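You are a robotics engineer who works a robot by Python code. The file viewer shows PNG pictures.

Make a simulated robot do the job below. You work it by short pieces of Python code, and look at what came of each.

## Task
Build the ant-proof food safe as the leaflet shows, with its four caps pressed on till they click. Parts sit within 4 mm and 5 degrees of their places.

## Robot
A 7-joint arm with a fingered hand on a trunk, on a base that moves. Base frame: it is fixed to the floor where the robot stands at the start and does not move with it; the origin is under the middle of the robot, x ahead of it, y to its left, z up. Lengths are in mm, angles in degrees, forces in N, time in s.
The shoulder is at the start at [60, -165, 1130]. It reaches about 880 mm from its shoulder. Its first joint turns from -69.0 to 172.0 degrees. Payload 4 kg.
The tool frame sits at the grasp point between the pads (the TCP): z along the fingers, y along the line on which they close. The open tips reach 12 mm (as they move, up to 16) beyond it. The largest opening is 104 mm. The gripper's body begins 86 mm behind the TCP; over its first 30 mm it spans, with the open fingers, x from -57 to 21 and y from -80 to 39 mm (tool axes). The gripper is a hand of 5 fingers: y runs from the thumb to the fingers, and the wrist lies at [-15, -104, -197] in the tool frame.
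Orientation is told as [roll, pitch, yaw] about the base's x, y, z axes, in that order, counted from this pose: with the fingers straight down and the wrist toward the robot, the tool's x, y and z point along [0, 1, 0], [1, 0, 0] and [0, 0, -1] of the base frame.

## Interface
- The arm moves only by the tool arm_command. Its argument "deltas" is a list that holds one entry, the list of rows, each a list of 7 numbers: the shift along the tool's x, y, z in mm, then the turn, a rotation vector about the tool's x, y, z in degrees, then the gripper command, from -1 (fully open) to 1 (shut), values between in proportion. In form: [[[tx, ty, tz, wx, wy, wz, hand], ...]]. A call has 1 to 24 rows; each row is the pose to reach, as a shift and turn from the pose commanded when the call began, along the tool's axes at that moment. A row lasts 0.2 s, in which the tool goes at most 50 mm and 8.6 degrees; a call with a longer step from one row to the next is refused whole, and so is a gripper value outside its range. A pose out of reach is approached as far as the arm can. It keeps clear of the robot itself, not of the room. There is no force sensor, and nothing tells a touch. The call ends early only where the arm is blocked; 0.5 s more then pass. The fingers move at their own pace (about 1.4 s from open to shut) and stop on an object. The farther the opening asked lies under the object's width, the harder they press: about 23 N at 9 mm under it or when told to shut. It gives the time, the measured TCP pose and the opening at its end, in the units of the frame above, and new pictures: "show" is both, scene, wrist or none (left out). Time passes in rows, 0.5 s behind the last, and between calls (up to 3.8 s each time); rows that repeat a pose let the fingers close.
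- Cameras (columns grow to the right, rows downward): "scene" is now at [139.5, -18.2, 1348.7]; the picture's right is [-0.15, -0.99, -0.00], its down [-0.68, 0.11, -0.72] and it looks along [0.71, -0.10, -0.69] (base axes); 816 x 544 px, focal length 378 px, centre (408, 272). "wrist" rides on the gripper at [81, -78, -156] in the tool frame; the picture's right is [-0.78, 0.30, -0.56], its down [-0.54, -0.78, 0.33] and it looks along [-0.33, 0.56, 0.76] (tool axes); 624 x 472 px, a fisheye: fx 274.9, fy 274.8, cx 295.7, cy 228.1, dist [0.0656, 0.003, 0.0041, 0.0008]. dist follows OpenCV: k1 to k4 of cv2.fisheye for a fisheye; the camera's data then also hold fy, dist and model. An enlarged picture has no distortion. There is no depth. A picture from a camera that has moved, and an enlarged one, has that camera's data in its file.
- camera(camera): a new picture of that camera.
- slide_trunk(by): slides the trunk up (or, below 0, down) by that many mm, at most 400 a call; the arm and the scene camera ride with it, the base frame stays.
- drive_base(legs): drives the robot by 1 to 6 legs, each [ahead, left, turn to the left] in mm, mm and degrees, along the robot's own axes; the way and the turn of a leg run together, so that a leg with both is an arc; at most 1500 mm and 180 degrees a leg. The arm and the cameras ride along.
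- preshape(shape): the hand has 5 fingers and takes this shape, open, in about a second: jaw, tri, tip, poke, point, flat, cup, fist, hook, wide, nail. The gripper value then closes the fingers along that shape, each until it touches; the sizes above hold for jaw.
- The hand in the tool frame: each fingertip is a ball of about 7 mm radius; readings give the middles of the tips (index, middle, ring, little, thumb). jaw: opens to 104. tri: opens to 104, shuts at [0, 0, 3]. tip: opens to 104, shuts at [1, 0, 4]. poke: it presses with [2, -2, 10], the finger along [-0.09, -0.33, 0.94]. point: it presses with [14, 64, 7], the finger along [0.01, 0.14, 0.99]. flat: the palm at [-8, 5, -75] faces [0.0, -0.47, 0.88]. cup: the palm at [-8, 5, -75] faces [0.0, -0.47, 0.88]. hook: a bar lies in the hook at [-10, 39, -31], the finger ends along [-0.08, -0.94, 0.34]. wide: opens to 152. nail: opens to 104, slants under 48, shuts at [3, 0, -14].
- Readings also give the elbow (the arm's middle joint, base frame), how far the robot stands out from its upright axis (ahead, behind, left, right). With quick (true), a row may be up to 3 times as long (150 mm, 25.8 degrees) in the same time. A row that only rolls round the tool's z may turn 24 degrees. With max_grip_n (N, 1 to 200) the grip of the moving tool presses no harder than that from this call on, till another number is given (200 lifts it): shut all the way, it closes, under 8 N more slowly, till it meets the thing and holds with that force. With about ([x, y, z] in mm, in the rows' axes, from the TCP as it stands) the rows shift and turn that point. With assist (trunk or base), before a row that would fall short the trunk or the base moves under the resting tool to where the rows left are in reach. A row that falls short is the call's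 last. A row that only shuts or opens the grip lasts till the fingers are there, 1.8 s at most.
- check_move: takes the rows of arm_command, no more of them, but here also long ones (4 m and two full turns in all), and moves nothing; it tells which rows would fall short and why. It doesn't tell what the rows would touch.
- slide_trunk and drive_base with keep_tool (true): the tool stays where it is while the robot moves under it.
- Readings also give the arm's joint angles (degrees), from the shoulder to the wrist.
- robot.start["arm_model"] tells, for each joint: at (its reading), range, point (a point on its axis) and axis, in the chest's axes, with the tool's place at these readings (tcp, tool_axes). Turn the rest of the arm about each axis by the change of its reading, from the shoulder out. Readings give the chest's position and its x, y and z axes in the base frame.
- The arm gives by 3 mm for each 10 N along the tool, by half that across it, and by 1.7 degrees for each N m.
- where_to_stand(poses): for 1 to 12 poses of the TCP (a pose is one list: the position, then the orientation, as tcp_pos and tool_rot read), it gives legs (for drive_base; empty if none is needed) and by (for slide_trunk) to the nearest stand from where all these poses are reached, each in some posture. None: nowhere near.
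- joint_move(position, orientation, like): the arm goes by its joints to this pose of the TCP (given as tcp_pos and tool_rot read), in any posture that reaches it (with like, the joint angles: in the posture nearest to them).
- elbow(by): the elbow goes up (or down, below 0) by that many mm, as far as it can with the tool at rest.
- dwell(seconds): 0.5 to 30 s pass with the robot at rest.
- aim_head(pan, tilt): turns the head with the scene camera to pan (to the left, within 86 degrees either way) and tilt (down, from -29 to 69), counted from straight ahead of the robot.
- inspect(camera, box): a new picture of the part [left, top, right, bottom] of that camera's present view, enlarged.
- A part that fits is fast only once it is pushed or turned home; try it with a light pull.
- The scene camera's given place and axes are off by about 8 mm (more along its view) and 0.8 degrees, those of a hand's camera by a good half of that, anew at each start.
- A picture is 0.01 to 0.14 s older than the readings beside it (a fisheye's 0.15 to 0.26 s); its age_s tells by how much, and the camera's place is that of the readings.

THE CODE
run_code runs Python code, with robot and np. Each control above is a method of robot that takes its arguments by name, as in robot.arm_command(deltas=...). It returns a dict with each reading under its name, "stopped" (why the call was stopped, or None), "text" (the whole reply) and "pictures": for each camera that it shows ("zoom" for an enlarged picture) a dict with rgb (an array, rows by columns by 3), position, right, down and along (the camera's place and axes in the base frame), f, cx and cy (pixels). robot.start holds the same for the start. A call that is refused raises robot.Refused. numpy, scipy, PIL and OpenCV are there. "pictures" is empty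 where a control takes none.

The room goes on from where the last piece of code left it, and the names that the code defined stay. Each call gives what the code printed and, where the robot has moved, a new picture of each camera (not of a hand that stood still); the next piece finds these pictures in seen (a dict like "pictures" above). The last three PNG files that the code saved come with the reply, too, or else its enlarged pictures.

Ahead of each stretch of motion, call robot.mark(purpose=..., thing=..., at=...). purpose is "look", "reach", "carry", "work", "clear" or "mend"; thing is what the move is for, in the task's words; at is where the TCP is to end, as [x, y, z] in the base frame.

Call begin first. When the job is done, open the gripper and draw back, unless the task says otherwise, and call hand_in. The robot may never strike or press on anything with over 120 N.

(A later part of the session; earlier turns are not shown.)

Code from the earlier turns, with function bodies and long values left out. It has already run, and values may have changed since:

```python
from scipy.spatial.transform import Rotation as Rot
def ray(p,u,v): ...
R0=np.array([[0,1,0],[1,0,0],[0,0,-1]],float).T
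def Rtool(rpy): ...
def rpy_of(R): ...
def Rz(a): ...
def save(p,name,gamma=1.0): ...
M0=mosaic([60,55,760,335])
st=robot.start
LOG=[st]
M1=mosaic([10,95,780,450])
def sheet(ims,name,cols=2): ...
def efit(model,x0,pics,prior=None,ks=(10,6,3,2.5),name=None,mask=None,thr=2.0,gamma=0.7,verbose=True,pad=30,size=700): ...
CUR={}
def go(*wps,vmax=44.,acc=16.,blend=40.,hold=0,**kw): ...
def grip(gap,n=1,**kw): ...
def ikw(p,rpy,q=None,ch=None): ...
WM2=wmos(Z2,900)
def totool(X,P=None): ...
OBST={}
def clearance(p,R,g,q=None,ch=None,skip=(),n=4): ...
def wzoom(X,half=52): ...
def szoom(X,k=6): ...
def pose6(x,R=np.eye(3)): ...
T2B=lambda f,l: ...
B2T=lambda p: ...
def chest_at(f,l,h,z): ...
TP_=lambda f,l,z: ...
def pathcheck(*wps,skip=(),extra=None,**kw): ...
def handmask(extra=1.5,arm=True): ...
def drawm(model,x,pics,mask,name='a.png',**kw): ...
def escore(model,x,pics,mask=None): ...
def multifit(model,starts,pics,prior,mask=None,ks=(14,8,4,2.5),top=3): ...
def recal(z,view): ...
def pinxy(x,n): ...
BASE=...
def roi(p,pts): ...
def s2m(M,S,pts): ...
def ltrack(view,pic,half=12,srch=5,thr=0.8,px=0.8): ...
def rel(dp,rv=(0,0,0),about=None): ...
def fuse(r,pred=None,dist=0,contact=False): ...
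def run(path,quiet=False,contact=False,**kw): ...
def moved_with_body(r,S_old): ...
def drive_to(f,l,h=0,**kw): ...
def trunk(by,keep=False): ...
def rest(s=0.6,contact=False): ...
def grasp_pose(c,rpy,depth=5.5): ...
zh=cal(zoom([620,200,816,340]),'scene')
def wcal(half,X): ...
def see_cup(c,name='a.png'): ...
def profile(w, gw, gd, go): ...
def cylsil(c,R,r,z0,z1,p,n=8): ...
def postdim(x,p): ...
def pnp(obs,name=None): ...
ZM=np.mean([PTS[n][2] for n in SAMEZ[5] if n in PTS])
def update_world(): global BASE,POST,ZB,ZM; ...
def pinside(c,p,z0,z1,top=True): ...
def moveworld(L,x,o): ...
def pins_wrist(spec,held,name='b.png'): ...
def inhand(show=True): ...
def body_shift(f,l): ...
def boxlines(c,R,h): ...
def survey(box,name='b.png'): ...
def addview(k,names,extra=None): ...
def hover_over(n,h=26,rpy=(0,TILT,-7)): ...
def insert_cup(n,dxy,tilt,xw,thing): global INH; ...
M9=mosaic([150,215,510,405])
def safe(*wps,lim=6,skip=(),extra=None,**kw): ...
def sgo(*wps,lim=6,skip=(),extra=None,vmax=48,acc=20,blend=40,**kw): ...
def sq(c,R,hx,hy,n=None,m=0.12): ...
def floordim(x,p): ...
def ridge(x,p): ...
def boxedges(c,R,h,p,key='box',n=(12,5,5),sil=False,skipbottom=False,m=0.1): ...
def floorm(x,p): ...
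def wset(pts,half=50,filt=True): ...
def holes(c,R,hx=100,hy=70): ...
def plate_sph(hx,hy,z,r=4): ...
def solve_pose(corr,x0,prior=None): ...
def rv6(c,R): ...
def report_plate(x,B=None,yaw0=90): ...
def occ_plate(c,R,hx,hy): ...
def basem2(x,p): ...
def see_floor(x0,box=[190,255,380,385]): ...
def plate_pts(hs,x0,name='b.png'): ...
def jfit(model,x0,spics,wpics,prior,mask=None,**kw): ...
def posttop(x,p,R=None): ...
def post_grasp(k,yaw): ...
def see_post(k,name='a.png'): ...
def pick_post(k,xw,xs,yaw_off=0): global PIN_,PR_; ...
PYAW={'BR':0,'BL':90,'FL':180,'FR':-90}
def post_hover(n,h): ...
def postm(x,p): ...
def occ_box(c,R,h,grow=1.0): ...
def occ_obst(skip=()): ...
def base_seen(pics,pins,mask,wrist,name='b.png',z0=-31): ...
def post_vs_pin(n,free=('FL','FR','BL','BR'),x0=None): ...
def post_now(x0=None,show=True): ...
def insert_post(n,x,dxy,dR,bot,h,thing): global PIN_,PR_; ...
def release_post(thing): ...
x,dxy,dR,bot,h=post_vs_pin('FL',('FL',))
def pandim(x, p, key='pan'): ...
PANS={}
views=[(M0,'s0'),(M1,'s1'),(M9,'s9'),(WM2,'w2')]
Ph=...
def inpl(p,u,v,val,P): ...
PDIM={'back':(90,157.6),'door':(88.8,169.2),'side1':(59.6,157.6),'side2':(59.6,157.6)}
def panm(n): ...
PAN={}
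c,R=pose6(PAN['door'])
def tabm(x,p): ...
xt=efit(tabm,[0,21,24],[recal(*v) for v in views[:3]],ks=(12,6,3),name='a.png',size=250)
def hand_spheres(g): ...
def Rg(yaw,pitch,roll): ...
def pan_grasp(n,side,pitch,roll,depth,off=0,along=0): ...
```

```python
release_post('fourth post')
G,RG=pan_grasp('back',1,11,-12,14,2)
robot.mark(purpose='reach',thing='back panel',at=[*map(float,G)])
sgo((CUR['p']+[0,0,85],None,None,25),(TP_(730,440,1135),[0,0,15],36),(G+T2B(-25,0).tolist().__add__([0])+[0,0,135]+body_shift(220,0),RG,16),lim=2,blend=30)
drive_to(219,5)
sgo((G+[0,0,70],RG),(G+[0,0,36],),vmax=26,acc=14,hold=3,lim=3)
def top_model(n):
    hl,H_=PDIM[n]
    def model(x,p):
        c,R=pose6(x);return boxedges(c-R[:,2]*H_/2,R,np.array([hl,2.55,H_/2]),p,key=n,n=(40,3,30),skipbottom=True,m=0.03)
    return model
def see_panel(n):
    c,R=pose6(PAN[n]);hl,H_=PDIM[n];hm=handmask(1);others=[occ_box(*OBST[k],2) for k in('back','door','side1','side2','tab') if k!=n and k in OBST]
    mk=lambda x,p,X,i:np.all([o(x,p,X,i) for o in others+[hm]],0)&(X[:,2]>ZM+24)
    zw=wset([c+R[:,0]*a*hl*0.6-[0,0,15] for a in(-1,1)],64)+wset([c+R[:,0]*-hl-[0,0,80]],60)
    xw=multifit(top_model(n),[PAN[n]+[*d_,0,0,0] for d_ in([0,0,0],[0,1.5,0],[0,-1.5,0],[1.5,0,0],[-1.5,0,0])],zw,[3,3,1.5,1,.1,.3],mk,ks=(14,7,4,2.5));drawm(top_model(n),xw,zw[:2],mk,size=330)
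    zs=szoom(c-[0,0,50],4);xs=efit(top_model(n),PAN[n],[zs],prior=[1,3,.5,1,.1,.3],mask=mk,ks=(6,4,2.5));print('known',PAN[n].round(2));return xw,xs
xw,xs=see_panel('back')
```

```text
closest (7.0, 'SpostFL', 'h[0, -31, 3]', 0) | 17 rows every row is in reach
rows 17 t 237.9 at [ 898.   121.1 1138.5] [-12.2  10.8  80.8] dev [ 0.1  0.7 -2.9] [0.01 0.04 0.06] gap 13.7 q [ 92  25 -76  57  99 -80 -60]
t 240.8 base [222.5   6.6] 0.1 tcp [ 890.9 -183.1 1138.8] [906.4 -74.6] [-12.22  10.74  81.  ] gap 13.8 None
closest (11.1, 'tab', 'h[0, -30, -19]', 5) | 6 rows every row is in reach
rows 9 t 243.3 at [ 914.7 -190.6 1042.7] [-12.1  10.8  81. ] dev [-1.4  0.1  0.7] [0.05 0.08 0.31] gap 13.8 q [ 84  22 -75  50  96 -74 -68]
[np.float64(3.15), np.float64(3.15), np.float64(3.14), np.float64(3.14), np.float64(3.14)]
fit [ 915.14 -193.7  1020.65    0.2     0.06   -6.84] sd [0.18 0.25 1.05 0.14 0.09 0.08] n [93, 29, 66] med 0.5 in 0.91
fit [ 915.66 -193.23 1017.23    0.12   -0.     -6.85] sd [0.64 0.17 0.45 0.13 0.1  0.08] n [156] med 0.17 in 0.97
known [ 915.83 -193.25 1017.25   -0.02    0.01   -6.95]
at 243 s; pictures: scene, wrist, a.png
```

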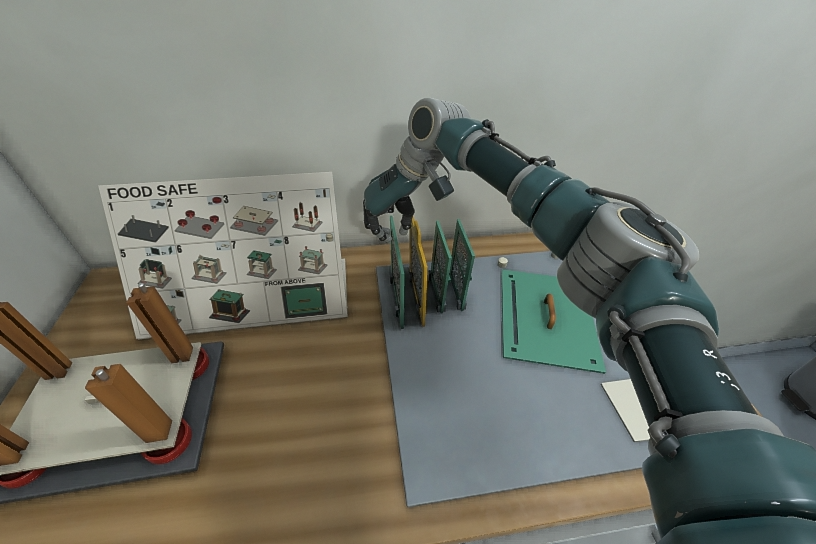

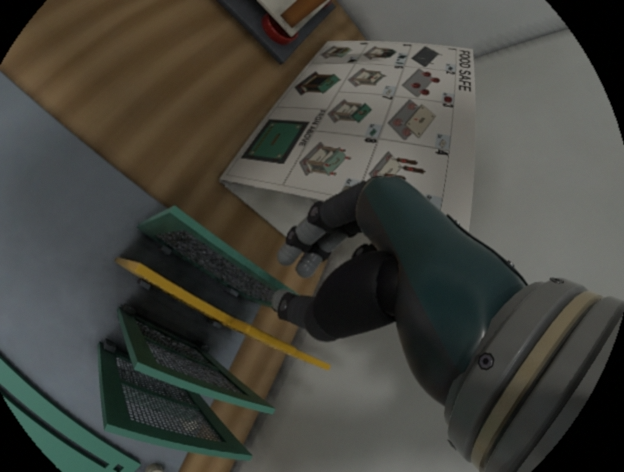

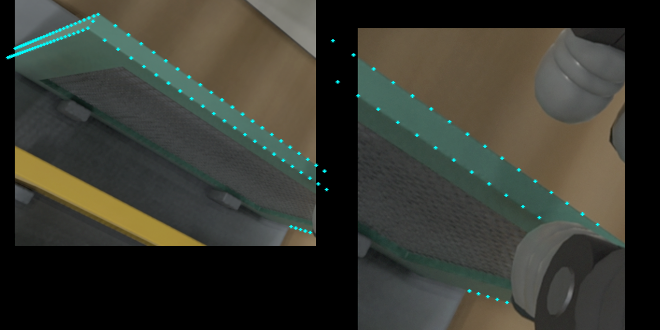

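```python
import inspect
print(CUR.keys(), CUR['p'], rpy_of(CUR['R']))
print(PAN, PDIM)
print(G, rpy_of(RG))
print(list(OBST.keys()))
```

```text
dict_keys(['gap', 'W', 'p', 'R', 'S', 'var', 'rvar', 'pm', 'Rm', 'dev', 'rdev']) [ 914.676 -190.552 1042.719] [-12.149  10.753  80.969]
{'back': array([ 915.833, -193.254, 1017.252,   -0.019,    0.009,   -6.953]), 'door': array([ 909.715, -234.139, 1028.22 ,   -1.209,    0.017,   -6.953]), 'side1': array([ 904.261, -286.316, 1017.265,    1.517,   -0.014,   -6.879]), 'side2': array([ 898.877, -330.981, 1017.239,    1.524,   -0.026,   -6.889])} {'back': (90, 157.6), 'door': (88.8, 169.2), 'side1': (59.6, 157.6), 'side2': (59.6, 157.6)}
[ 915.499 -190.588 1006.324] [-12.211  10.777  80.734]
['back', 'door', 'side1', 'side2', 'tab', 'leaflet', 'wallL', 'wallB', 'leaffoot', 'floor', 'SpostBR', 'SpinBR', 'SpostFR', 'SpinFR', 'SpostBL', 'SpinBL', 'SpostFL', 'SpinFL']
at 243 s; pictures: none, as the robot has not moved
```

```python
c_,R_=pose6(PAN['back'])
for lift in (0,8,16,24,32,40):
    print(lift,[ (pt,clearance(*(lambda a:(a[0]+[0,0,lift],a[1]))(pan_grasp('back',1,pt,-12,14,2)),6,skip=('back',),n=1)[0]) for pt in (11,5,0,-7)])
print(OBST['door'],OBST['tab'])
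for dep in (14,17,20):
    print(dep,[(pt,clearance(*pan_grasp('back',1,pt,-12,dep,2),16,skip=('back',),n=1)[0]) for pt in (14,11,8,5,0)])
```

```text
0 [(11, (5.4, 'tab', 'h[0, -32, -41]')), (5, (0.3, 'tab', 'h[0, -32, -41]')), (0, (-3.9, 'tab', 'h[0, -32, -53]')), (-7, (-11.2, 'tab', 'h[0, -32, -53]'))]
8 [(11, (7.8, 'tab', 'h[0, -29, -30]')), (5, (2.1, 'tab', 'h[0, -32, -41]')), (0, (-2.7, 'tab', 'h[0, -32, -41]')), (-7, (-8.8, 'tab', 'h[0, -32, -41]'))]
16 [(11, (8.8, 'tab', 'h[0, -29, -30]')), (5, (4.3, 'tab', 'h[0, -29, -30]')), (0, (1.0, 'tab', 'h[0, -29, -30]')), (-7, (-3.1, 'tab', 'h[0, -32, -41]'))]
24 [(11, (9.5, 'tab', 'h[0, -25, -19]')), (5, (6.6, 'tab', 'h[0, -25, -19]')), (0, (4.2, 'tab', 'h[0, -29, -30]')), (-7, (-1.1, 'tab', 'h[0, -29, -30]'))]
32 [(11, (12.1, 'tab', 'h[0, -25, -19]')), (5, (8.7, 'tab', 'h[0, -25, -19]')), (0, (5.9, 'tab', 'h[0, -25, -19]')), (-7, (2.5, 'tab', 'h[0, -25, -19]'))]
40 [(11, (16.9, 'tab', 'h[0, -25, -19]')), (5, (13.4, 'tab', 'h[0, -25, -19]')), (0, (10.5, 'tab', 'h[0, -25, -19]')), (-7, (6.5, 'tab', 'h[0, -25, -19]'))]
(array([ 909.582, -235.917,  943.638]), array([[ 0.993,  0.121,  0.002],
       [-0.121,  0.992,  0.021],
       [ 0.001, -0.021,  1.   ]]), array([88.8 ,  2.55, 84.6 ])) (array([ 909.733, -233.91 , 1039.074]), array([[ 0.993,  0.121,  0.002],
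       [-0.121,  0.992,  0.021],
       [ 0.001, -0.021,  1.   ]]), array([22.881,  2.55 , 11.357]))
14 [(14, (5.8, 'tab', 'h[0, -35, -41]')), (11, (3.0, 'tab', 'h[0, -35, -41]')), (8, (0.3, 'tab', 'h[0, -35, -41]')), (5, (-2.2, 'tab', 'h[0, -35, -41]')), (0, (-6.1, 'tab', 'h[0, -35, -41]'))]
17 [(14, (5.6, 'tab', 'h[0, -35, -41]')), (11, (2.9, 'tab', 'h[0, -35, -41]')), (8, (0.4, 'tab', 'h[0, -35, -41]')), (5, (-2.1, 'tab', 'h[0, -35, -41]')), (0, (-7.2, 'tab', 'h[0, -34, -53]'))]
20 [(14, (5.6, 'tab', 'h[0, -35, -41]')), (11, (3.0, 'tab', 'h[0, -35, -41]')), (8, (0.4, 'tab', 'h[0, -35, -41]')), (5, (-2.9, 'tab', 'h[0, -34, -53]')), (0, (-8.6, 'tab', 'h[0, -34, -53]'))]
at 243 s; pictures: none, as the robot has not moved
```

```python
robot.mark(purpose='reach',thing='back panel',at=G.round(0).tolist())
go((G,RG,16),vmax=14,acc=8,hold=1)
grip(0,max_grip_n=15,contact=True)
print(st['finger_gap'])
z=wzoom(G,70);zs=szoom(G,4)
save(z,'a') if False else None
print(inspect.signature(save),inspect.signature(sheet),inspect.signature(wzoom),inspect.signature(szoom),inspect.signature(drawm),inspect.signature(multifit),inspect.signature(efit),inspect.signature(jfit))
```

```text
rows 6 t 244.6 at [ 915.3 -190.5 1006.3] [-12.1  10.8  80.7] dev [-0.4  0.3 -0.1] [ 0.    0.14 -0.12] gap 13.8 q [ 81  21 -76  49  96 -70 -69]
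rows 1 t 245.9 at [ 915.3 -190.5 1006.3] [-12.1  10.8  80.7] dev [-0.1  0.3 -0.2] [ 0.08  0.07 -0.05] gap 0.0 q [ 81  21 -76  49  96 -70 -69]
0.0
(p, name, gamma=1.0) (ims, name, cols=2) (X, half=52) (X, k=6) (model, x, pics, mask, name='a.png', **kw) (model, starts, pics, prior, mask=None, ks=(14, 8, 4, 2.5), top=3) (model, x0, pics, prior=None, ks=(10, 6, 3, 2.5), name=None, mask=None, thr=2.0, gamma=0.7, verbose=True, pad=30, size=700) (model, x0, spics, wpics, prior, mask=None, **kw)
at 246 s; pictures: scene, wrist, 575_zoom.png, 576_zoom.png
```

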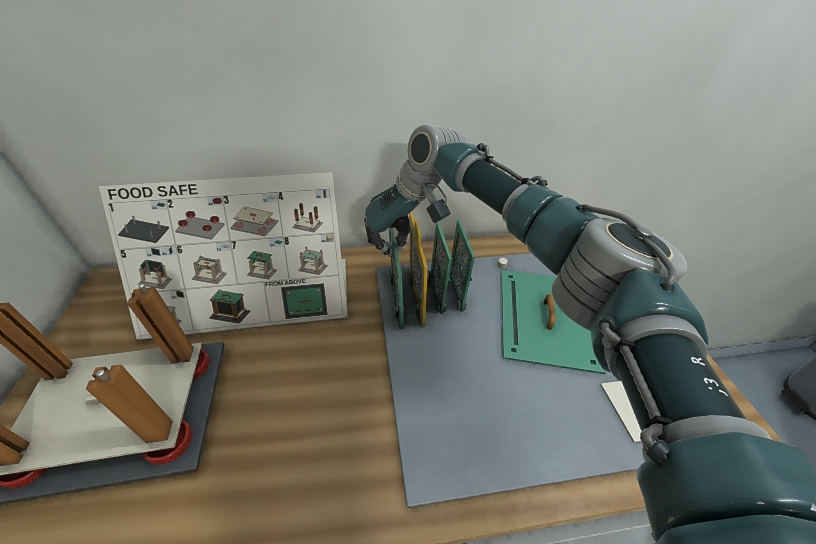

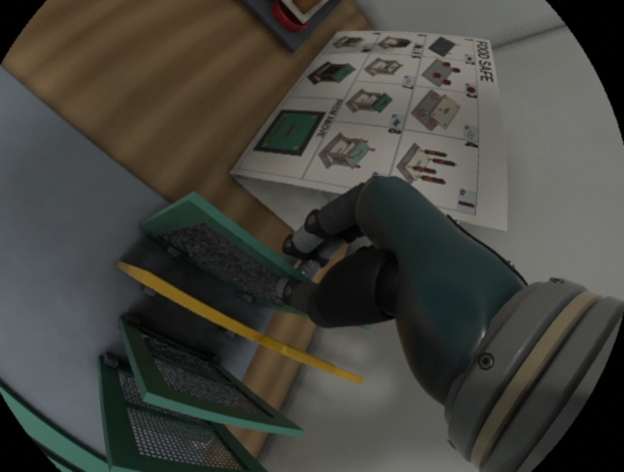

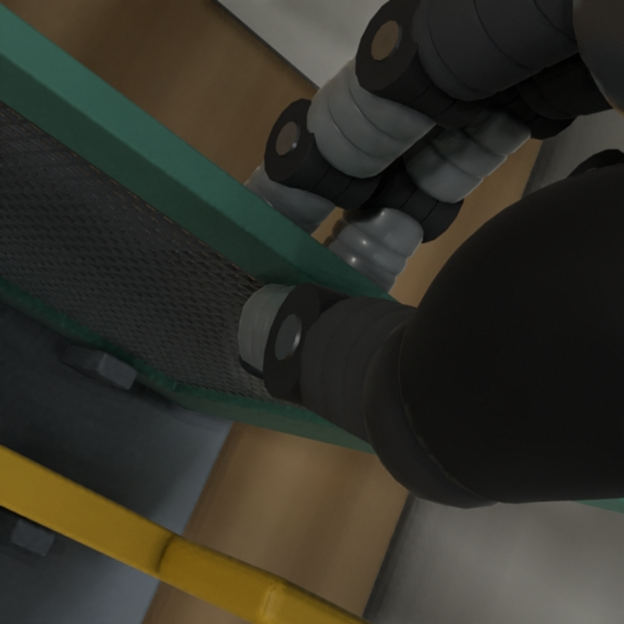

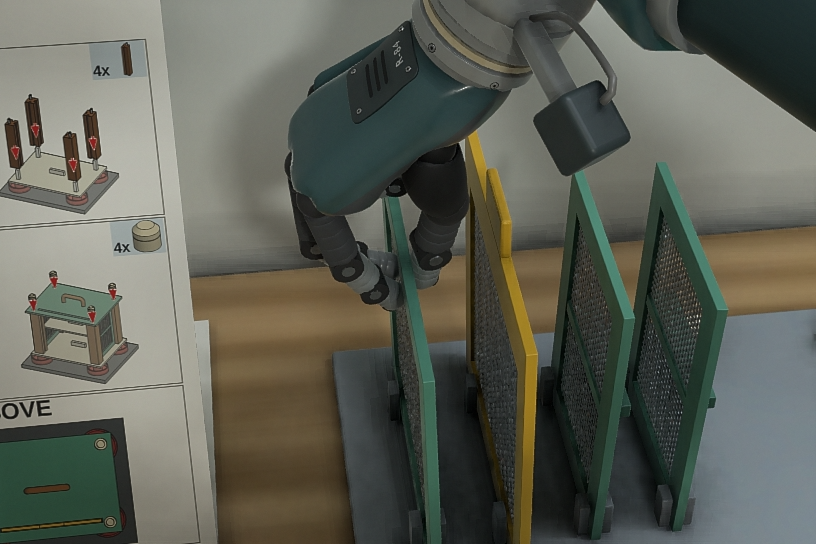

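```python
def gp(lift,pt,left=0):
    p,R=pan_grasp('back',1,pt,-12,14,2);return p+[0,0,lift]+np.r_[T2B(0,left),0]-np.r_[T2B(0,0),0],R
print(T2B(0,0),T2B(0,1))
wps=[(*gp(10,6),0,8),(*gp(22,2.5,0.5),0,8),(*gp(36,-4,4),0,12),(*gp(55,-7,12),0,16)]
pathcheck(*wps,skip=('back',),blend=4)
robot.mark(purpose='carry',thing='back panel',at=[848,320,1240])
go(*wps,blend=4,acc=8,hold=3,contact=True)
zs=szoom(CUR['p']-[0,0,70],3);save(zs,'a.png')
```

```text
[0. 0.] [0.12  0.993]
[(-0.1, 'tab', 'h[0, -33, -30]', 3), (4.6, 'door', 'h[0, -30, -19]', 0), (57.9, 'side1', 'h[0, -30, -19]', 2), (66.9, 'leaflet', 'h[-9, 46, -34]', 0)]
11 rows: every row is in reach
fingertips at the last pose, as now bent (base frame): [[911.0, -170.0, 1057.0], [928.0, -171.0, 1061.0], [927.0, -195.0, 1124.0], [936.0, -198.0, 1132.0], [918.0, -186.0, 1058.0]]
rows 15 t 249.1 at [ 916.8 -179.7 1061.4] [-12.1  -6.8  84.5] dev [-0.3  0.3 -0.6] [-0.13 -0.04 -0.2 ] gap 0.0 q [ 79  24 -65  46 107 -74 -79]
at 249 s; pictures: scene, wrist, a.png
```

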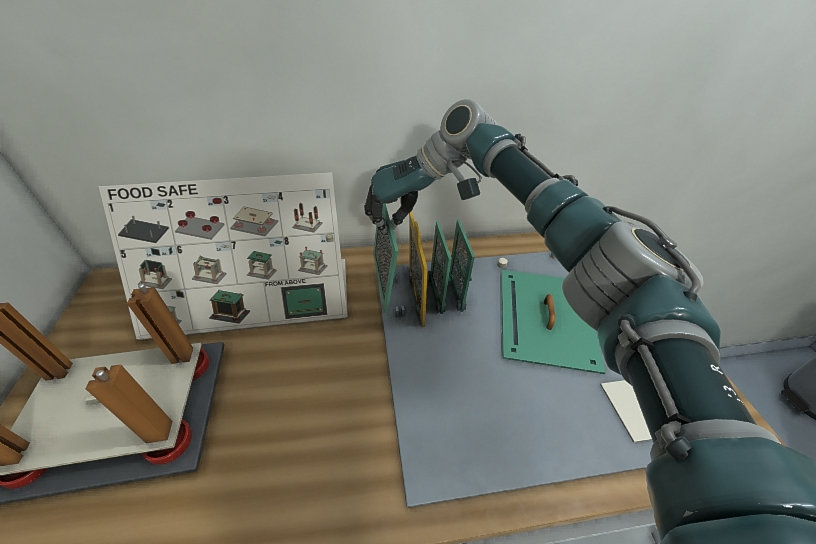

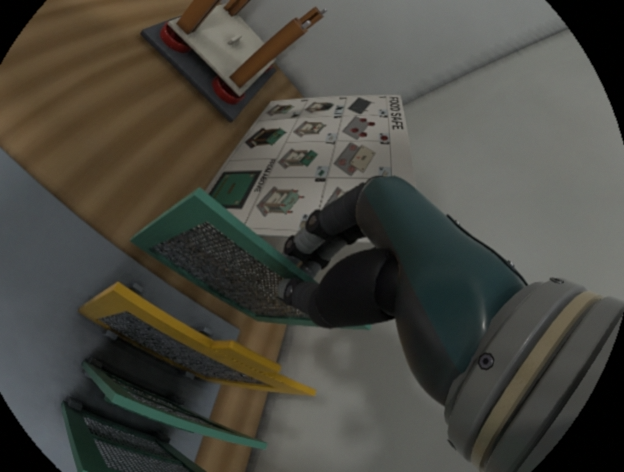

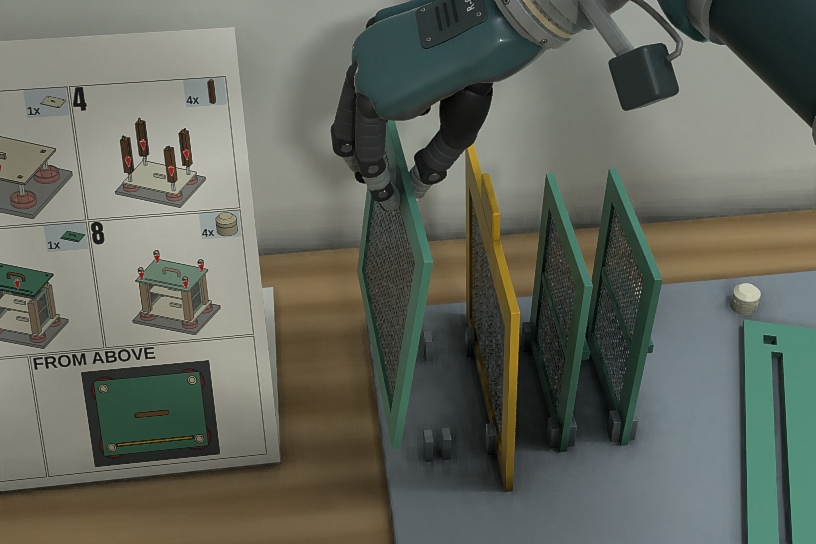

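```python
def heldm(n):
    hl,H_=PDIM[n]
    def model(x,p):
        c,R=pose6(x);return boxedges(c-R[:,2]*H_/2,R,np.array([hl,2.55,H_/2]),p,key=n,n=(30,3,30),m=0.03,sil=False)
    return model
def fresh(pics):
    for p in pics:p.pop('vis',None)
    return pics
def pan_start(n,tilt,yaw=0,roll=0,base=None):
    c,R=base;piv=CUR['p']+CUR['R']@[0,0,3.2]
    Rr=R@Rot.from_euler('xyz',[tilt,roll,yaw],degrees=True).as_matrix()@R.T
    return rv6(piv+Rr@(c-piv),Rr@R)
c0,R0p=pose6(PAN['back']);base_=(c0+gp(55,-7,12)[0]-gp(0,-7,0)[0],R0p)
hm=handmask(1)
zs=szoom(CUR['p']-[0,0,70],3)
c1,R1=pose6(pan_start('back',8,base=base_))
zw=wset([c1-R1[:,0]*70-R1[:,2]*30,c1-R1[:,0]*70-R1[:,2]*140,c1+R1[:,0]*50-R1[:,2]*140,c1+R1[:,0]*70],64)
res=[]
for tl in range(-4,16,2):
    x0=pan_start('back',tl,base=base_);fresh([zs]+zw)
    x=efit(heldm('back'),x0,[zs]+zw,prior=[3,3,3,3,3,3],ks=(14,8,4,2.5),mask=hm,verbose=False);res.append((escore(heldm('back'),x,[zs]+zw,hm),tl,x))
res.sort(key=lambda r:-r[0])
for r in res[:4]:print(round(r[0],2),r[1],r[2].round(2))
xb=res[0][2];fresh([zs]+zw);xb=efit(heldm('back'),xb,[zs]+zw,prior=[3]*6,ks=(4,2.5),mask=hm)
drawm(heldm('back'),xb,[zs]+zw,hm,size=480)
```

```text
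2.82 8 [ 917.94 -179.77 1070.57    8.06   -0.47   -4.77]
2.47 6 [ 917.75 -179.6  1071.16    6.86   -0.05   -4.13]
2.39 10 [ 917.54 -182.97 1070.94    9.96   -0.89   -6.79]
2.26 12 [ 915.85 -183.91 1073.22   11.47   -1.38   -6.91]
fit [ 917.94 -179.19 1070.6     7.9    -0.43   -4.25] sd [0.08 0.18 0.26 0.06 0.05 0.07] n [153, 85, 88, 43, 5] med 0.91 in 0.86
at 249 s; pictures: a.png
```

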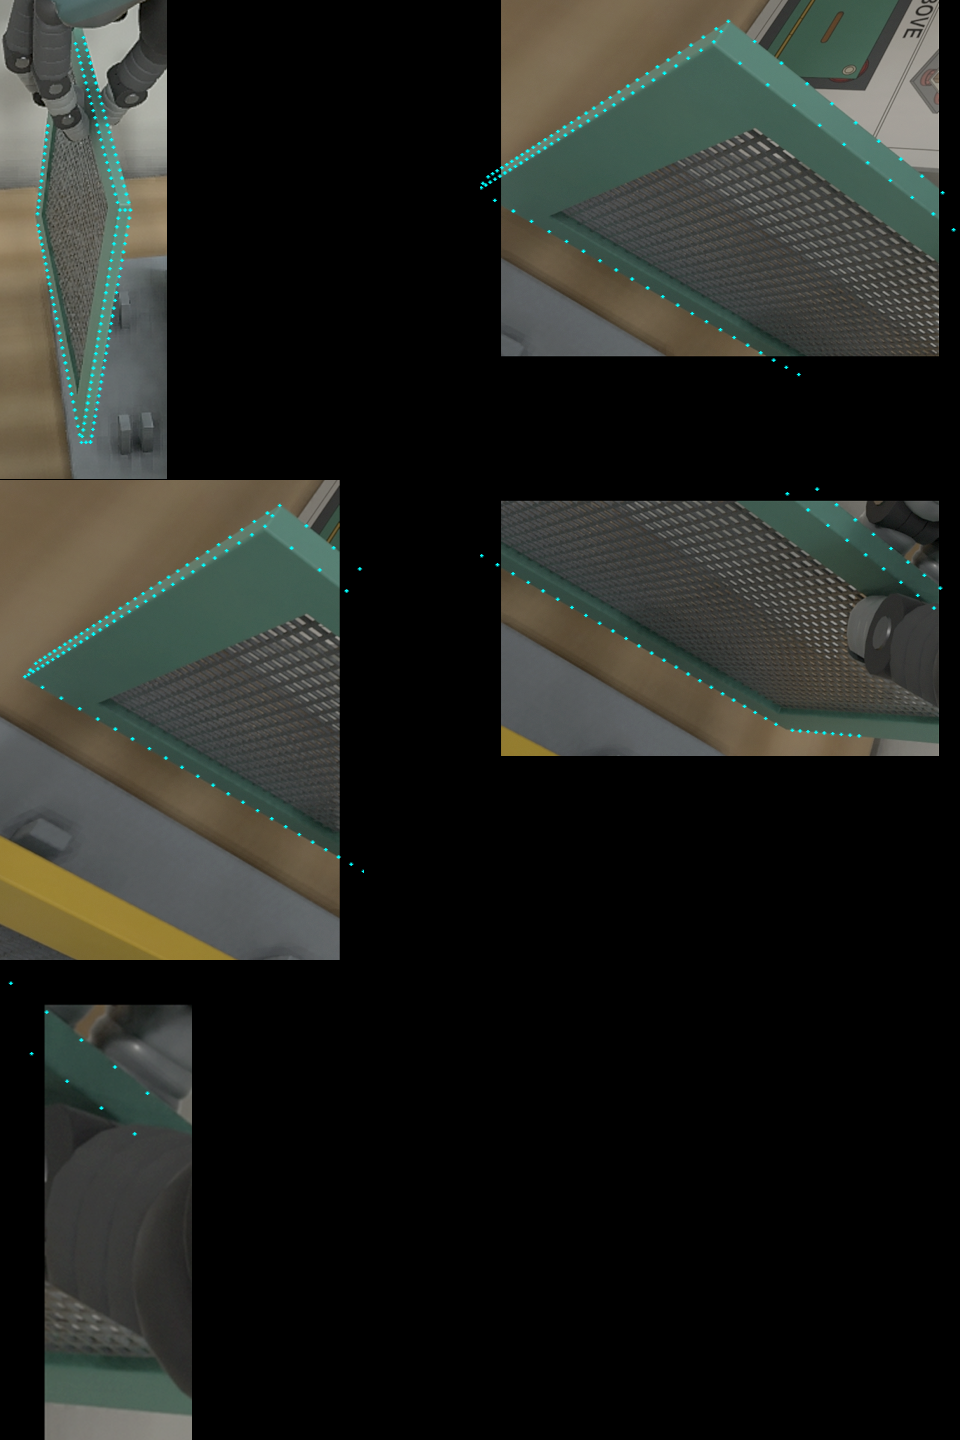

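```python
def inhand(x):
    c,R=pose6(x);return CUR['R'].T@(c-CUR['p']),CUR['R'].T@R
def hand_for(IH,c,R):
    Rh=R@IH[1].T;return np.array(c)-Rh@IH[0],Rh
IH=inhand(xb);print(IH[0].round(1))
Rs_=Rz(BASE[3]);cs_=np.r_[BASE[:2],0]
def SP(x,y,z):return cs_+Rs_@[x,y,0]+[0,0,z]
Rback=Rz(BASE[3]-90)
for zb in(1090,900):
    p,R=hand_for(IH,SP(70,0,zb+157.6),Rback);print(p.round(1),B2T(p).round(0),rpy_of(R).round(1))
print(st['chest position'],st['joint angles'])
```

```text
[-3.   1.7 -8.7]
[ 846.4  323.4 1238.5] [801. 423.] [-12.1   1.1  -6.7]
[ 846.4  323.4 1048.5] [801. 423.] [-12.1   1.1  -6.7]
[223.7, -25.7, 1263.9] [79.1, 23.5, -65.0, 46.1, 107.2, -73.9, -78.7]
at 249 s; pictures: none, as the robot has not moved
```

```python
pH,RH=hand_for(IH,SP(70,0,1090+157.6),Rback);pL=pH-[0,0,190]
print([(a['range']) for a in robot.start['arm_model']['joints']] if 'joints' in robot.start['arm_model'] else robot.start['arm_model'])
for f,l,z in[(222,150,1264),(222,250,1264),(188,250,1264),(188,315,1264),(222,315,1264),(222,250,1340),(188,250,1340),(222,200,1340),(222,315,1340)]:
    ch=chest_at(f,l,0,z)
    print(f,l,z,[ikw(p,RH,ch=ch) for p in(pH,pL)])
```

```text
{'at': [41.22, 125.48, -26.17, 124.79, 111.94, -55.27, 18.02], 'range': [[-66.0, 170.0], [-23.0, 147.0], [-147.0, 147.0], [2.0, 144.0], [-164.0, 164.0], [-115.0, 115.0], [-172.0, 172.0]], 'point': [[59.5, -90.9, 0.3], [59.5, -160.9, 0.5], [20.5, -243.8, 45.3], [-52.3, -442.3, 156.4], [50.8, -432.5, 168.7], [261.2, -377.1, 171.8], [294.4, -377.4, 127.9]], 'axis': [[0.0, -1.0, 0.0036], [-0.7519, -0.0024, -0.6593], [-0.3826, -0.8128, 0.4394], [-0.1502, 0.5239, 0.8384], [0.967, 0.2545, 0.0142], [0.2471, -0.9497, 0.1922], [0.6022, -0.0049, -0.7983]], 'slides': [False, False, False, False, False, False, False], 'tcp': [365.8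, -363.4, -25.5], 'tool_axes': [[-0.0001, 1.0, -0.0062], [1.0, 0.0001, 0.0005], [0.0005, -0.0062, -1.0]]}
222 150 1264 [(array([112.564, -19.   , -90.023,  51.79 ,  73.52 , -89.1  ,  64.853]), np.float64(16.58236015355678), np.float64(5.316755441462184), array([350.275, -30.802, 121.131])), (array([ 87.626, -19.   , -90.023,  56.955,  49.981, -86.781,  72.396]), np.float64(11.666115400114156), np.float64(3.7218780766708637), array([374.202, -31.284, -12.757]))]
222 250 1264 [(array([117.43 ,  -7.387, -97.542,  64.82 ,  81.785, -89.454,  66.129]), np.float64(0.013233087632586907), np.float64(0.007066798305396884), array([357.627, -96.901, 152.345])), (array([ 94.251,  -5.641, -98.592,  73.495,  59.16 , -86.505,  77.813]), np.float64(0.010282704898096644), np.float64(0.005741471061568698), array([ 395.204, -107.643,   22.534]))]
188 250 1264 [(array([113.923, -10.029, -95.426,  55.071,  77.822, -88.964,  59.381]), np.float64(0.017688540868435958), np.float64(0.008457595860185322), array([363.059, -81.536, 133.101])), (array([ 91.409,  -7.346, -95.365,  64.688,  55.989, -84.89 ,  70.802]), np.float64(0.01215032179900515), np.float64(0.006153456714616248), array([394.115, -97.583,   6.903]))]
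188 315 1264 [(array([116.027,   1.598, -98.057,  68.748,  79.69 , -87.268,  61.637]), np.float64(0.00652375049669714), np.float64(0.004521248027867171), array([ 366.552, -149.98 ,  147.578])), (array([ 93.643,   3.774, -98.067,  77.149,  57.535, -83.594,  73.042]), np.float64(0.0050448570132180254), np.float64(0.0036002140577134066), array([ 399.57 , -163.373,   19.621]))]
222 315 1264 [(array([119.379,   3.71 , -99.673,  77.267,  82.712, -87.656,  67.567]), np.float64(0.005499220563269111), np.float64(0.004196147982571334), array([ 357.829, -162.551,  164.913])), (array([  96.637,    5.086, -101.201,   85.238,   59.997,  -84.763,   79.727]), np.float64(0.004780577994031594), np.float64(0.0036348245521803297), array([ 398.073, -171.289,   36.293]))]
222 250 1340 [(array([109.48 ,  -6.12 , -98.792,  70.932,  74.31 , -87.46 ,  72.653]), np.float64(0.011136274926198703), np.float64(0.006148360845499268), array([ 377.185, -104.531,  109.709])), (array([ 81.875,  -5.922, -95.955,  71.034,  46.41 , -86.118,  77.338]), np.float64(0.0104267169084563), np.float64(0.005712101544026054), array([ 392.01 , -106.138,  -48.993]))]
188 250 1340 [(array([106.128,  -8.11 , -96.406,  61.892,  70.741, -86.76 ,  65.922]), np.float64(0.013722747818984013), np.float64(0.006899659951051695), array([380.73 , -92.86 ,  91.098])), (array([ 79.878,  -7.969, -92.329,  62.004,  43.819, -83.283,  70.474]), np.float64(0.012751195608274738), np.float64(0.006151593841666129), array([388.156, -94.121, -58.965]))]
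222 200 1340 [(array([107.08 , -15.258, -96.099,  59.004,  72.035, -88.962,  69.525]), np.float64(0.023527808751478266), np.float64(0.010379719127254121), array([368.609, -51.834,  93.135])), (array([ 79.429, -15.16 , -92.89 ,  59.12 ,  43.644, -86.082,  73.81 ]), np.float64(0.022043987372437093), np.float64(0.009507665033481475), array([376.82 , -52.855, -59.862]))]
222 315 1340 [(array([ 111.603,    4.714, -101.066,   82.85 ,   74.963,  -85.594,   74.08 ]), np.float64(0.004740923668959327), np.float64(0.0037548348946543062), array([ 377.409, -168.757,  122.573])), (array([ 84.201,   4.966, -98.645,  82.945,  47.743, -84.902,  79.587]), np.float64(0.005132166847057385), np.float64(0.0036675427164431763), array([ 397.941, -170.688,  -36.585]))]
at 249 s; pictures: none, as the robot has not moved
```

```python
def pan_sph(n,IH):
    hl,H_=PDIM[n];P=[(a,0,-H_) for a in np.linspace(-hl,hl,9)]+[(a,0,-z) for a in(-hl,hl) for z in np.linspace(0,H_,6)]
    return [(*(IH[0]+IH[1]@np.array(q)),4) for q in P]
OBST.pop('back',None)
pH,RH=hand_for(IH,SP(70,0,1096+157.6),Rback)
STAND=(222.5,300);pre=pH+body_shift(*STAND);print(B2T(pre),pre)
Rm_=Rz(-25)@Rg(84.5,1.1,-12.1)
wps=[(TP_(890,-15,1140),Rm_,0),(pre,RH,0)]
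pathcheck(*wps,extra=pan_sph('back',IH),vmax=40,acc=10,blend=60)
```

```text
[801.459 129.178] [ 811.177   31.858 1244.531]
[(28.0, 'tab', 'h[0, -30, -19]', 0), (43.3, 'door', 'h[0, -17, 3]', 0), (55.9, 'leaflet', 'held', 3), (80.4, 'leaffoot', 'held', 0)]
16 rows: every row is in reach
fingertips at the last pose, as now bent (base frame): [[820.0, 39.0, 1238.0], [819.0, 21.0, 1242.0], [807.0, 23.0, 1313.0], [805.0, 12.0, 1320.0], [804.0, 32.0, 1241.0]]
at 249 s; pictures: scene, wrist
```

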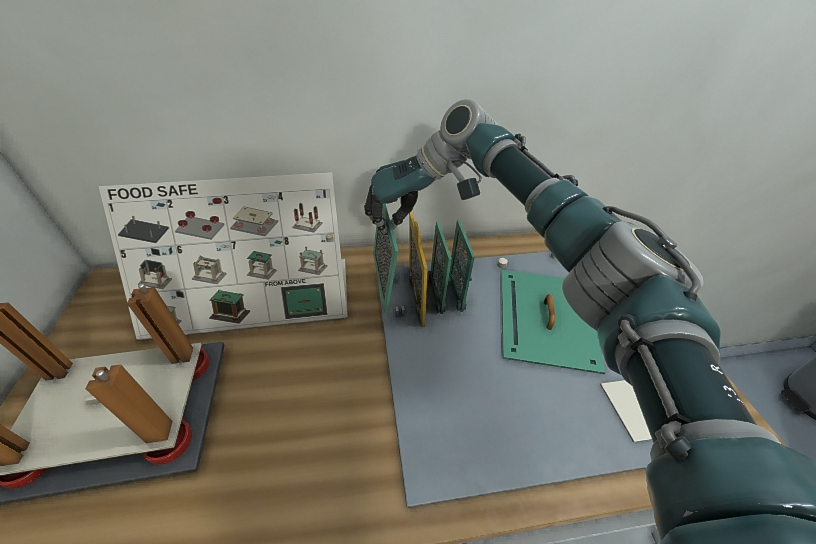

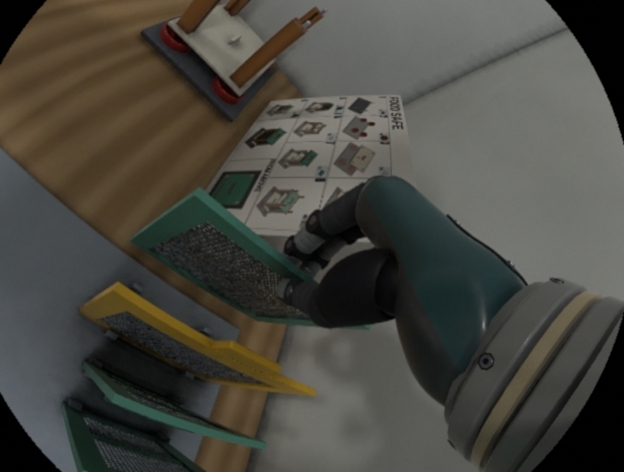

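```python
robot.mark(purpose='carry',thing='back panel',at=pH.round(0).tolist())
go(*wps,vmax=40,acc=10,blend=60,hold=2)
def fit_held(n,IH,name='a.png',spread=True,k=3,show=True):
    hl,H_=PDIM[n];c=CUR['p']+CUR['R']@IH[0];R=CUR['R']@IH[1];hm=handmask(1)
    zs=szoom(c-R[:,2]*H_/2,k)
    zw=wset([c+R[:,0]*a*hl*0.8-R[:,2]*z for a,z in((-1,30),(-1,140),(1,140),(1,30))],64);pics=[zs]+zw;res=[]
    for tl,yw,rl in([(0,0,0),(2,0,0),(-2,0,0),(0,2,0),(0,-2,0),(0,0,2),(0,0,-2)] if spread else [(0,0,0)]):
        fresh(pics);x=efit(heldm(n),pan_start(n,tl,yw,rl,base=(c,R)),pics,prior=[3]*6,ks=(14,8,4,2.5),mask=hm,verbose=False);res.append((escore(heldm(n),x,pics,hm),x))
    res.sort(key=lambda r:-r[0]);print([round(r[0],2) for r in res]);fresh(pics)
    x=efit(heldm(n),res[0][1],pics,prior=[3]*6,ks=(4,2.5),mask=hm)
    if show:drawm(heldm(n),x,pics[:4],hm,name=name,size=420)
    J=inhand(x);print('in hand',J[0].round(1),'change',(J[0]-IH[0]).round(1),Rot.from_matrix(IH[1].T@J[1]).as_rotvec(degrees=True).round(2))
    return x
xb=fit_held('back',IH)
```

```text
rows 18 t 253.0 at [ 810.3   34.2 1244.7] [-12.2   1.1  -7.1] dev [-1.   2.4  0.2] [-0.1   0.01 -0.36] gap 0.0 q [111   0 -86  73  71 -98  65]
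[np.float64(3.02), np.float64(3.02), np.float64(3.02), np.float64(3.01), np.float64(2.56), np.float64(2.49), np.float64(2.35)]
fit [ 811.1    33.64 1256.54   -0.63    0.71  -95.09] sd [0.14 0.07 0.17 0.05 0.05 0.06] n [176, 85, 87, 35, 14] med 0.51 in 0.83
in hand [ -2.9   0.7 -11.5] change [ 0.  -1.  -2.8] [-0.84  0.1   0.78]
at 253 s; pictures: scene, wrist, a.png
```

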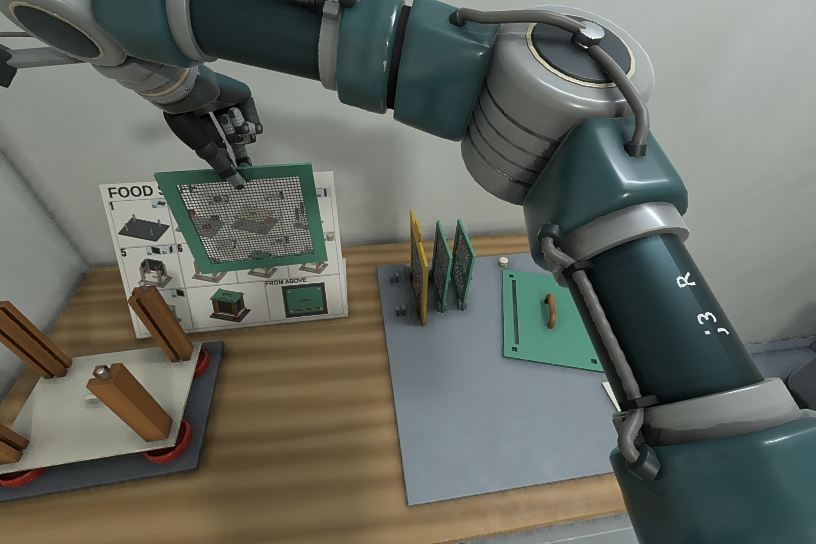

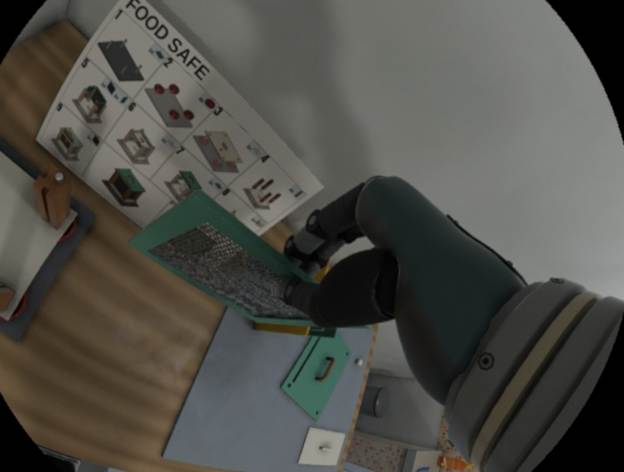

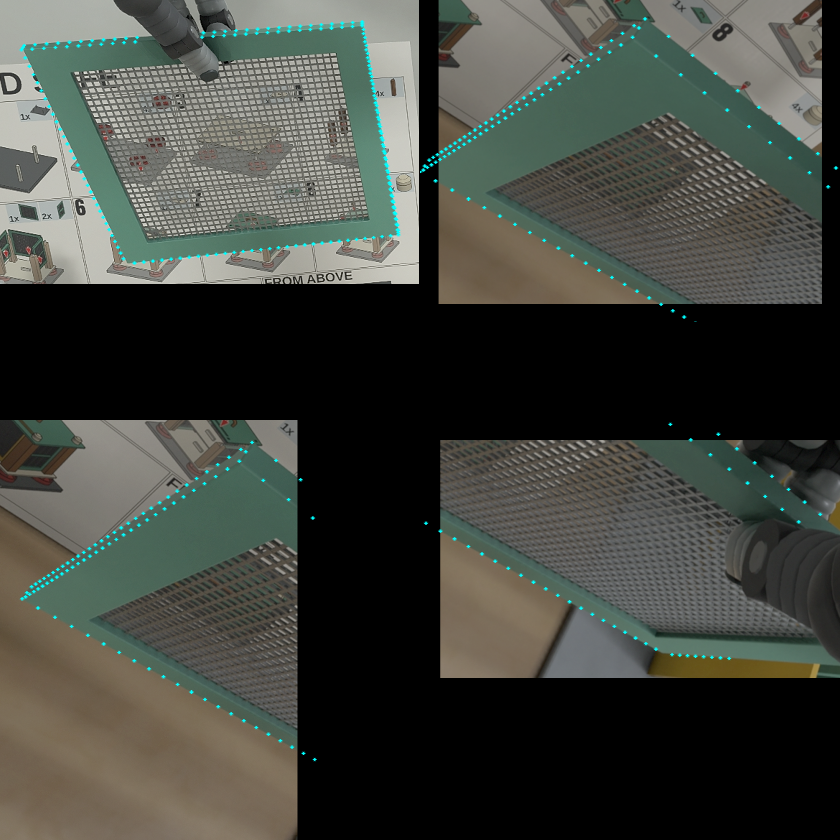

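```python
IH=inhand(xb)
drive_to(220,298)
rest(0.8)
print(CUR['p'],B2T(CUR['p']),CUR['dev'])
zs=szoom(SP(70,0,1100),3);save(zs,'a.png')
```

```text
t 255.3 base [214.9 299.1] 0.1 tcp [ 842.8  325.7 1245.3] [797.5 424.7] [-12.13   1.01  -7.03] gap 0.0 None
[ 842.745  326.981 1245.223] [797.306 425.956] [-0.157  2.939 -0.108]
at 256 s; pictures: scene, wrist, a.png
```

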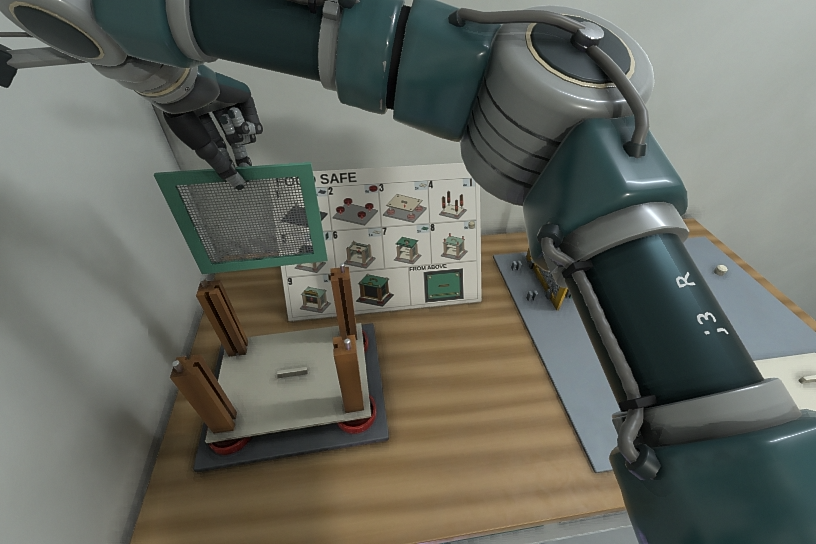

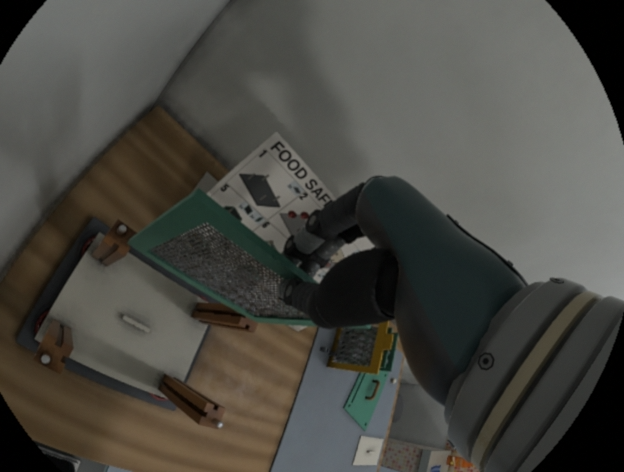

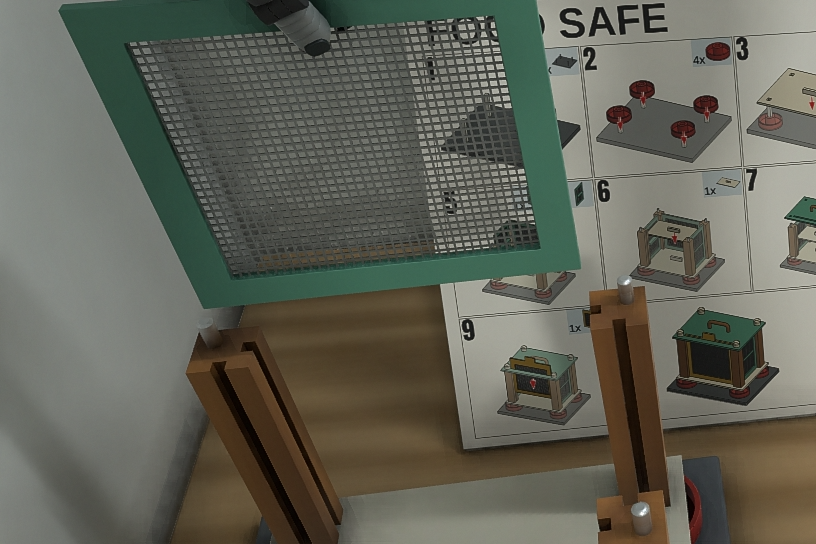

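```python
PTOP={n:np.r_[pinxy(BASE,n),1060.,BASE[3]+PYAW[n]] for n in PYAW}
def groove_mid(n,face):
    """middle of the groove's slot at the post's top; face: safe-frame direction that the groove faces"""
    x=PTOP[n];Rq=Rz(x[3]-PYAW[n]);return x[:3]+Rq@np.r_[np.array(face)*12.,0]
def ins_model(n,posts):
    hm_=heldm(n)
    def model(x,p):
        L=hm_(x[:6],p);k=sum(len(l) for l in L);p['nheld']=k
        for i,q in enumerate(posts):
            y=x[6+4*i:10+4*i];L=L+posttop(y,p)
        return L
    return model
def ins_mask(n):
    hl,H_=PDIM[n];hm=handmask(1)
    def m(x,p,X,i):
        c,R=pose6(x);ok=hm(x,p,X,i);k=p['nheld']
        ok[k:]&=occ_box(c-R[:,2]*H_/2,R,[hl,2.55,H_/2],0.7)(x,p,X[k:],i)
        ok[:k]&=occ_obst()(x,p,X[:k],i)
        return ok
    return m
c=CUR['p']+CUR['R']@IH[0];R=CUR['R']@IH[1]
sp=[szoom(c-[0,0,80],3),szoom(PTOP['BL'][:3]+[0,0,15],6),szoom(PTOP['BR'][:3]+[0,0,15],6)]
wp=wset([PTOP['BL'][:3],PTOP['BR'][:3]],40)+wset([c+R[:,0]*-72-R[:,2]*40],64)
x0=np.r_[rv6(c,R),PTOP['BL'],PTOP['BR']]
md=ins_model('back',['BL','BR']);mk=ins_mask('back')
drawm(md,x0,sp[1:]+wp[:2],mk,size=520)
```

```text
at 256 s; pictures: a.png
```

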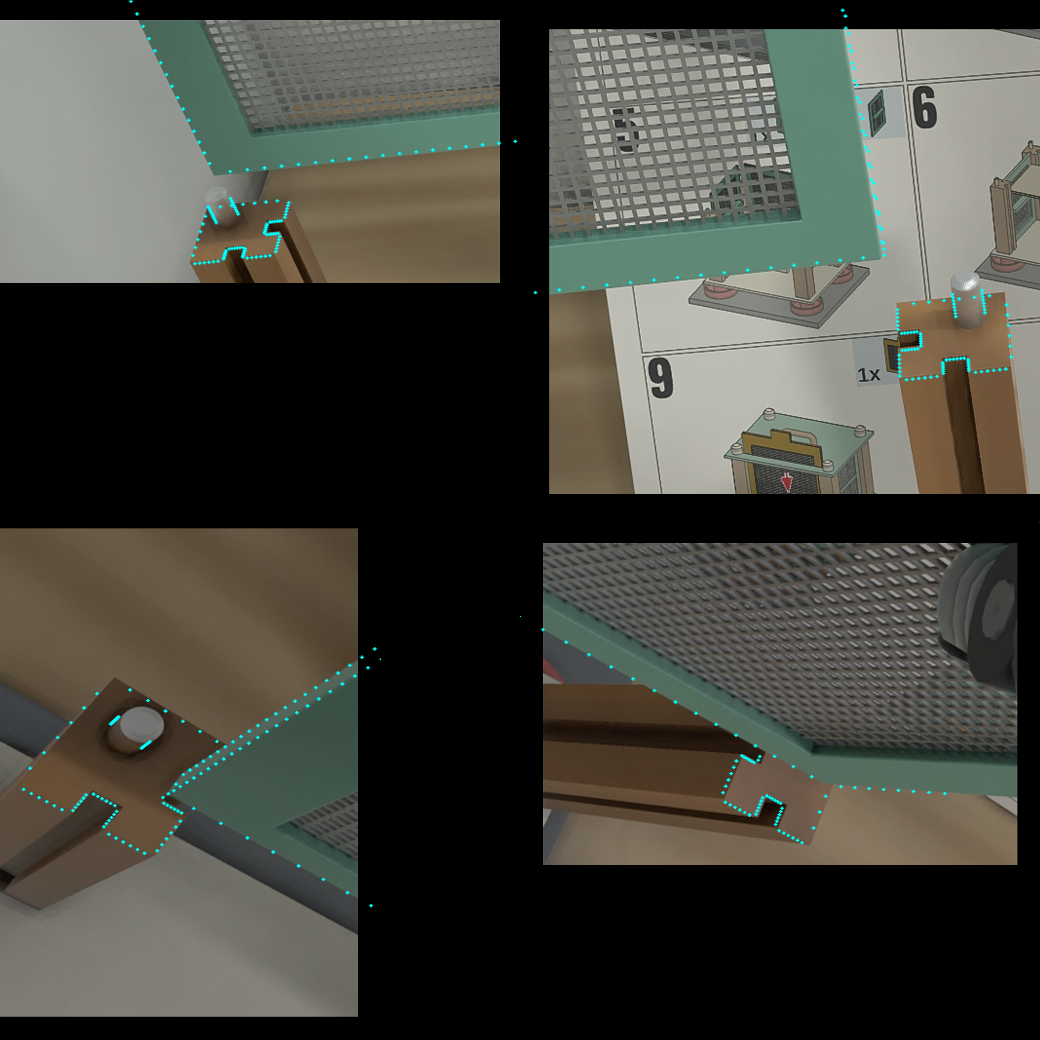

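```python
def ins_report(n,x,posts,faces):
    hl,H_=PDIM[n];c,R=pose6(x);out=[]
    for i,(q,f) in enumerate(zip(posts,faces)):
        y=x[6+4*i:10+4*i];g=y[:3]+Rz(y[3]-PYAW[q])@np.r_[np.array(f)*10.,0]
        s=np.sign((g-c)@R[:,0]);b=c+R@[s*hl,0,-H_];out.append((b,g))
        print(q,'post dev',((y[:3]-np.r_[pinxy(BASE,q),1060])@Rs_).round(2),'yaw',round(y[3]-PYAW[q]-BASE[3],1),'| groove - corner (safe axes)',((g-b)@Rs_).round(2))
    print('panel tilt (safe axes)',Rot.from_matrix(Rs_.T@R@Rz(-round((np.degrees(np.arctan2(R[1,0],R[0,0]))-BASE[3])/90)*90)).as_rotvec(degrees=True).round(2),'wrist shift',x[-3:].round(2))
    return out
fresh(sp+wp)
xj=jfit(md,x0,sp,wp,[3,3,3,3,3,3]+[2,2,.3,2]*2,mask=mk,ks=(10,6,4,2.5),size=400)
out=ins_report('back',xj,['BL','BR'],[(0,-1),(0,1)])
```

```text
fit [ 844.57  327.02 1255.56   -0.5     0.91  -94.97  858.77  422.05 1060.05   84.27  839.37  222.76 1060.17   -5.7    -0.58   -0.8     0.51] sd [0.26 0.09 0.19 0.05 0.06 0.05 0.19 0.09 0.18 0.23 0.2  0.07 0.2  0.32 0.18 0.1  0.27] n [350, 111, 129, 118, 69, 101] med 0.25 in 0.96
BL post dev [0.98 0.47 0.05] yaw -0.2 | groove - corner (safe axes) [  8.28  -4.62 -38.28]
BR post dev [0.8  0.24 0.17] yaw -0.2 | groove - corner (safe axes) [  6.5   -4.86 -37.46]
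panel tilt (safe axes) [0.22 0.9  0.54] wrist shift [-0.58 -0.8   0.51]
at 256 s; pictures: a.png
```

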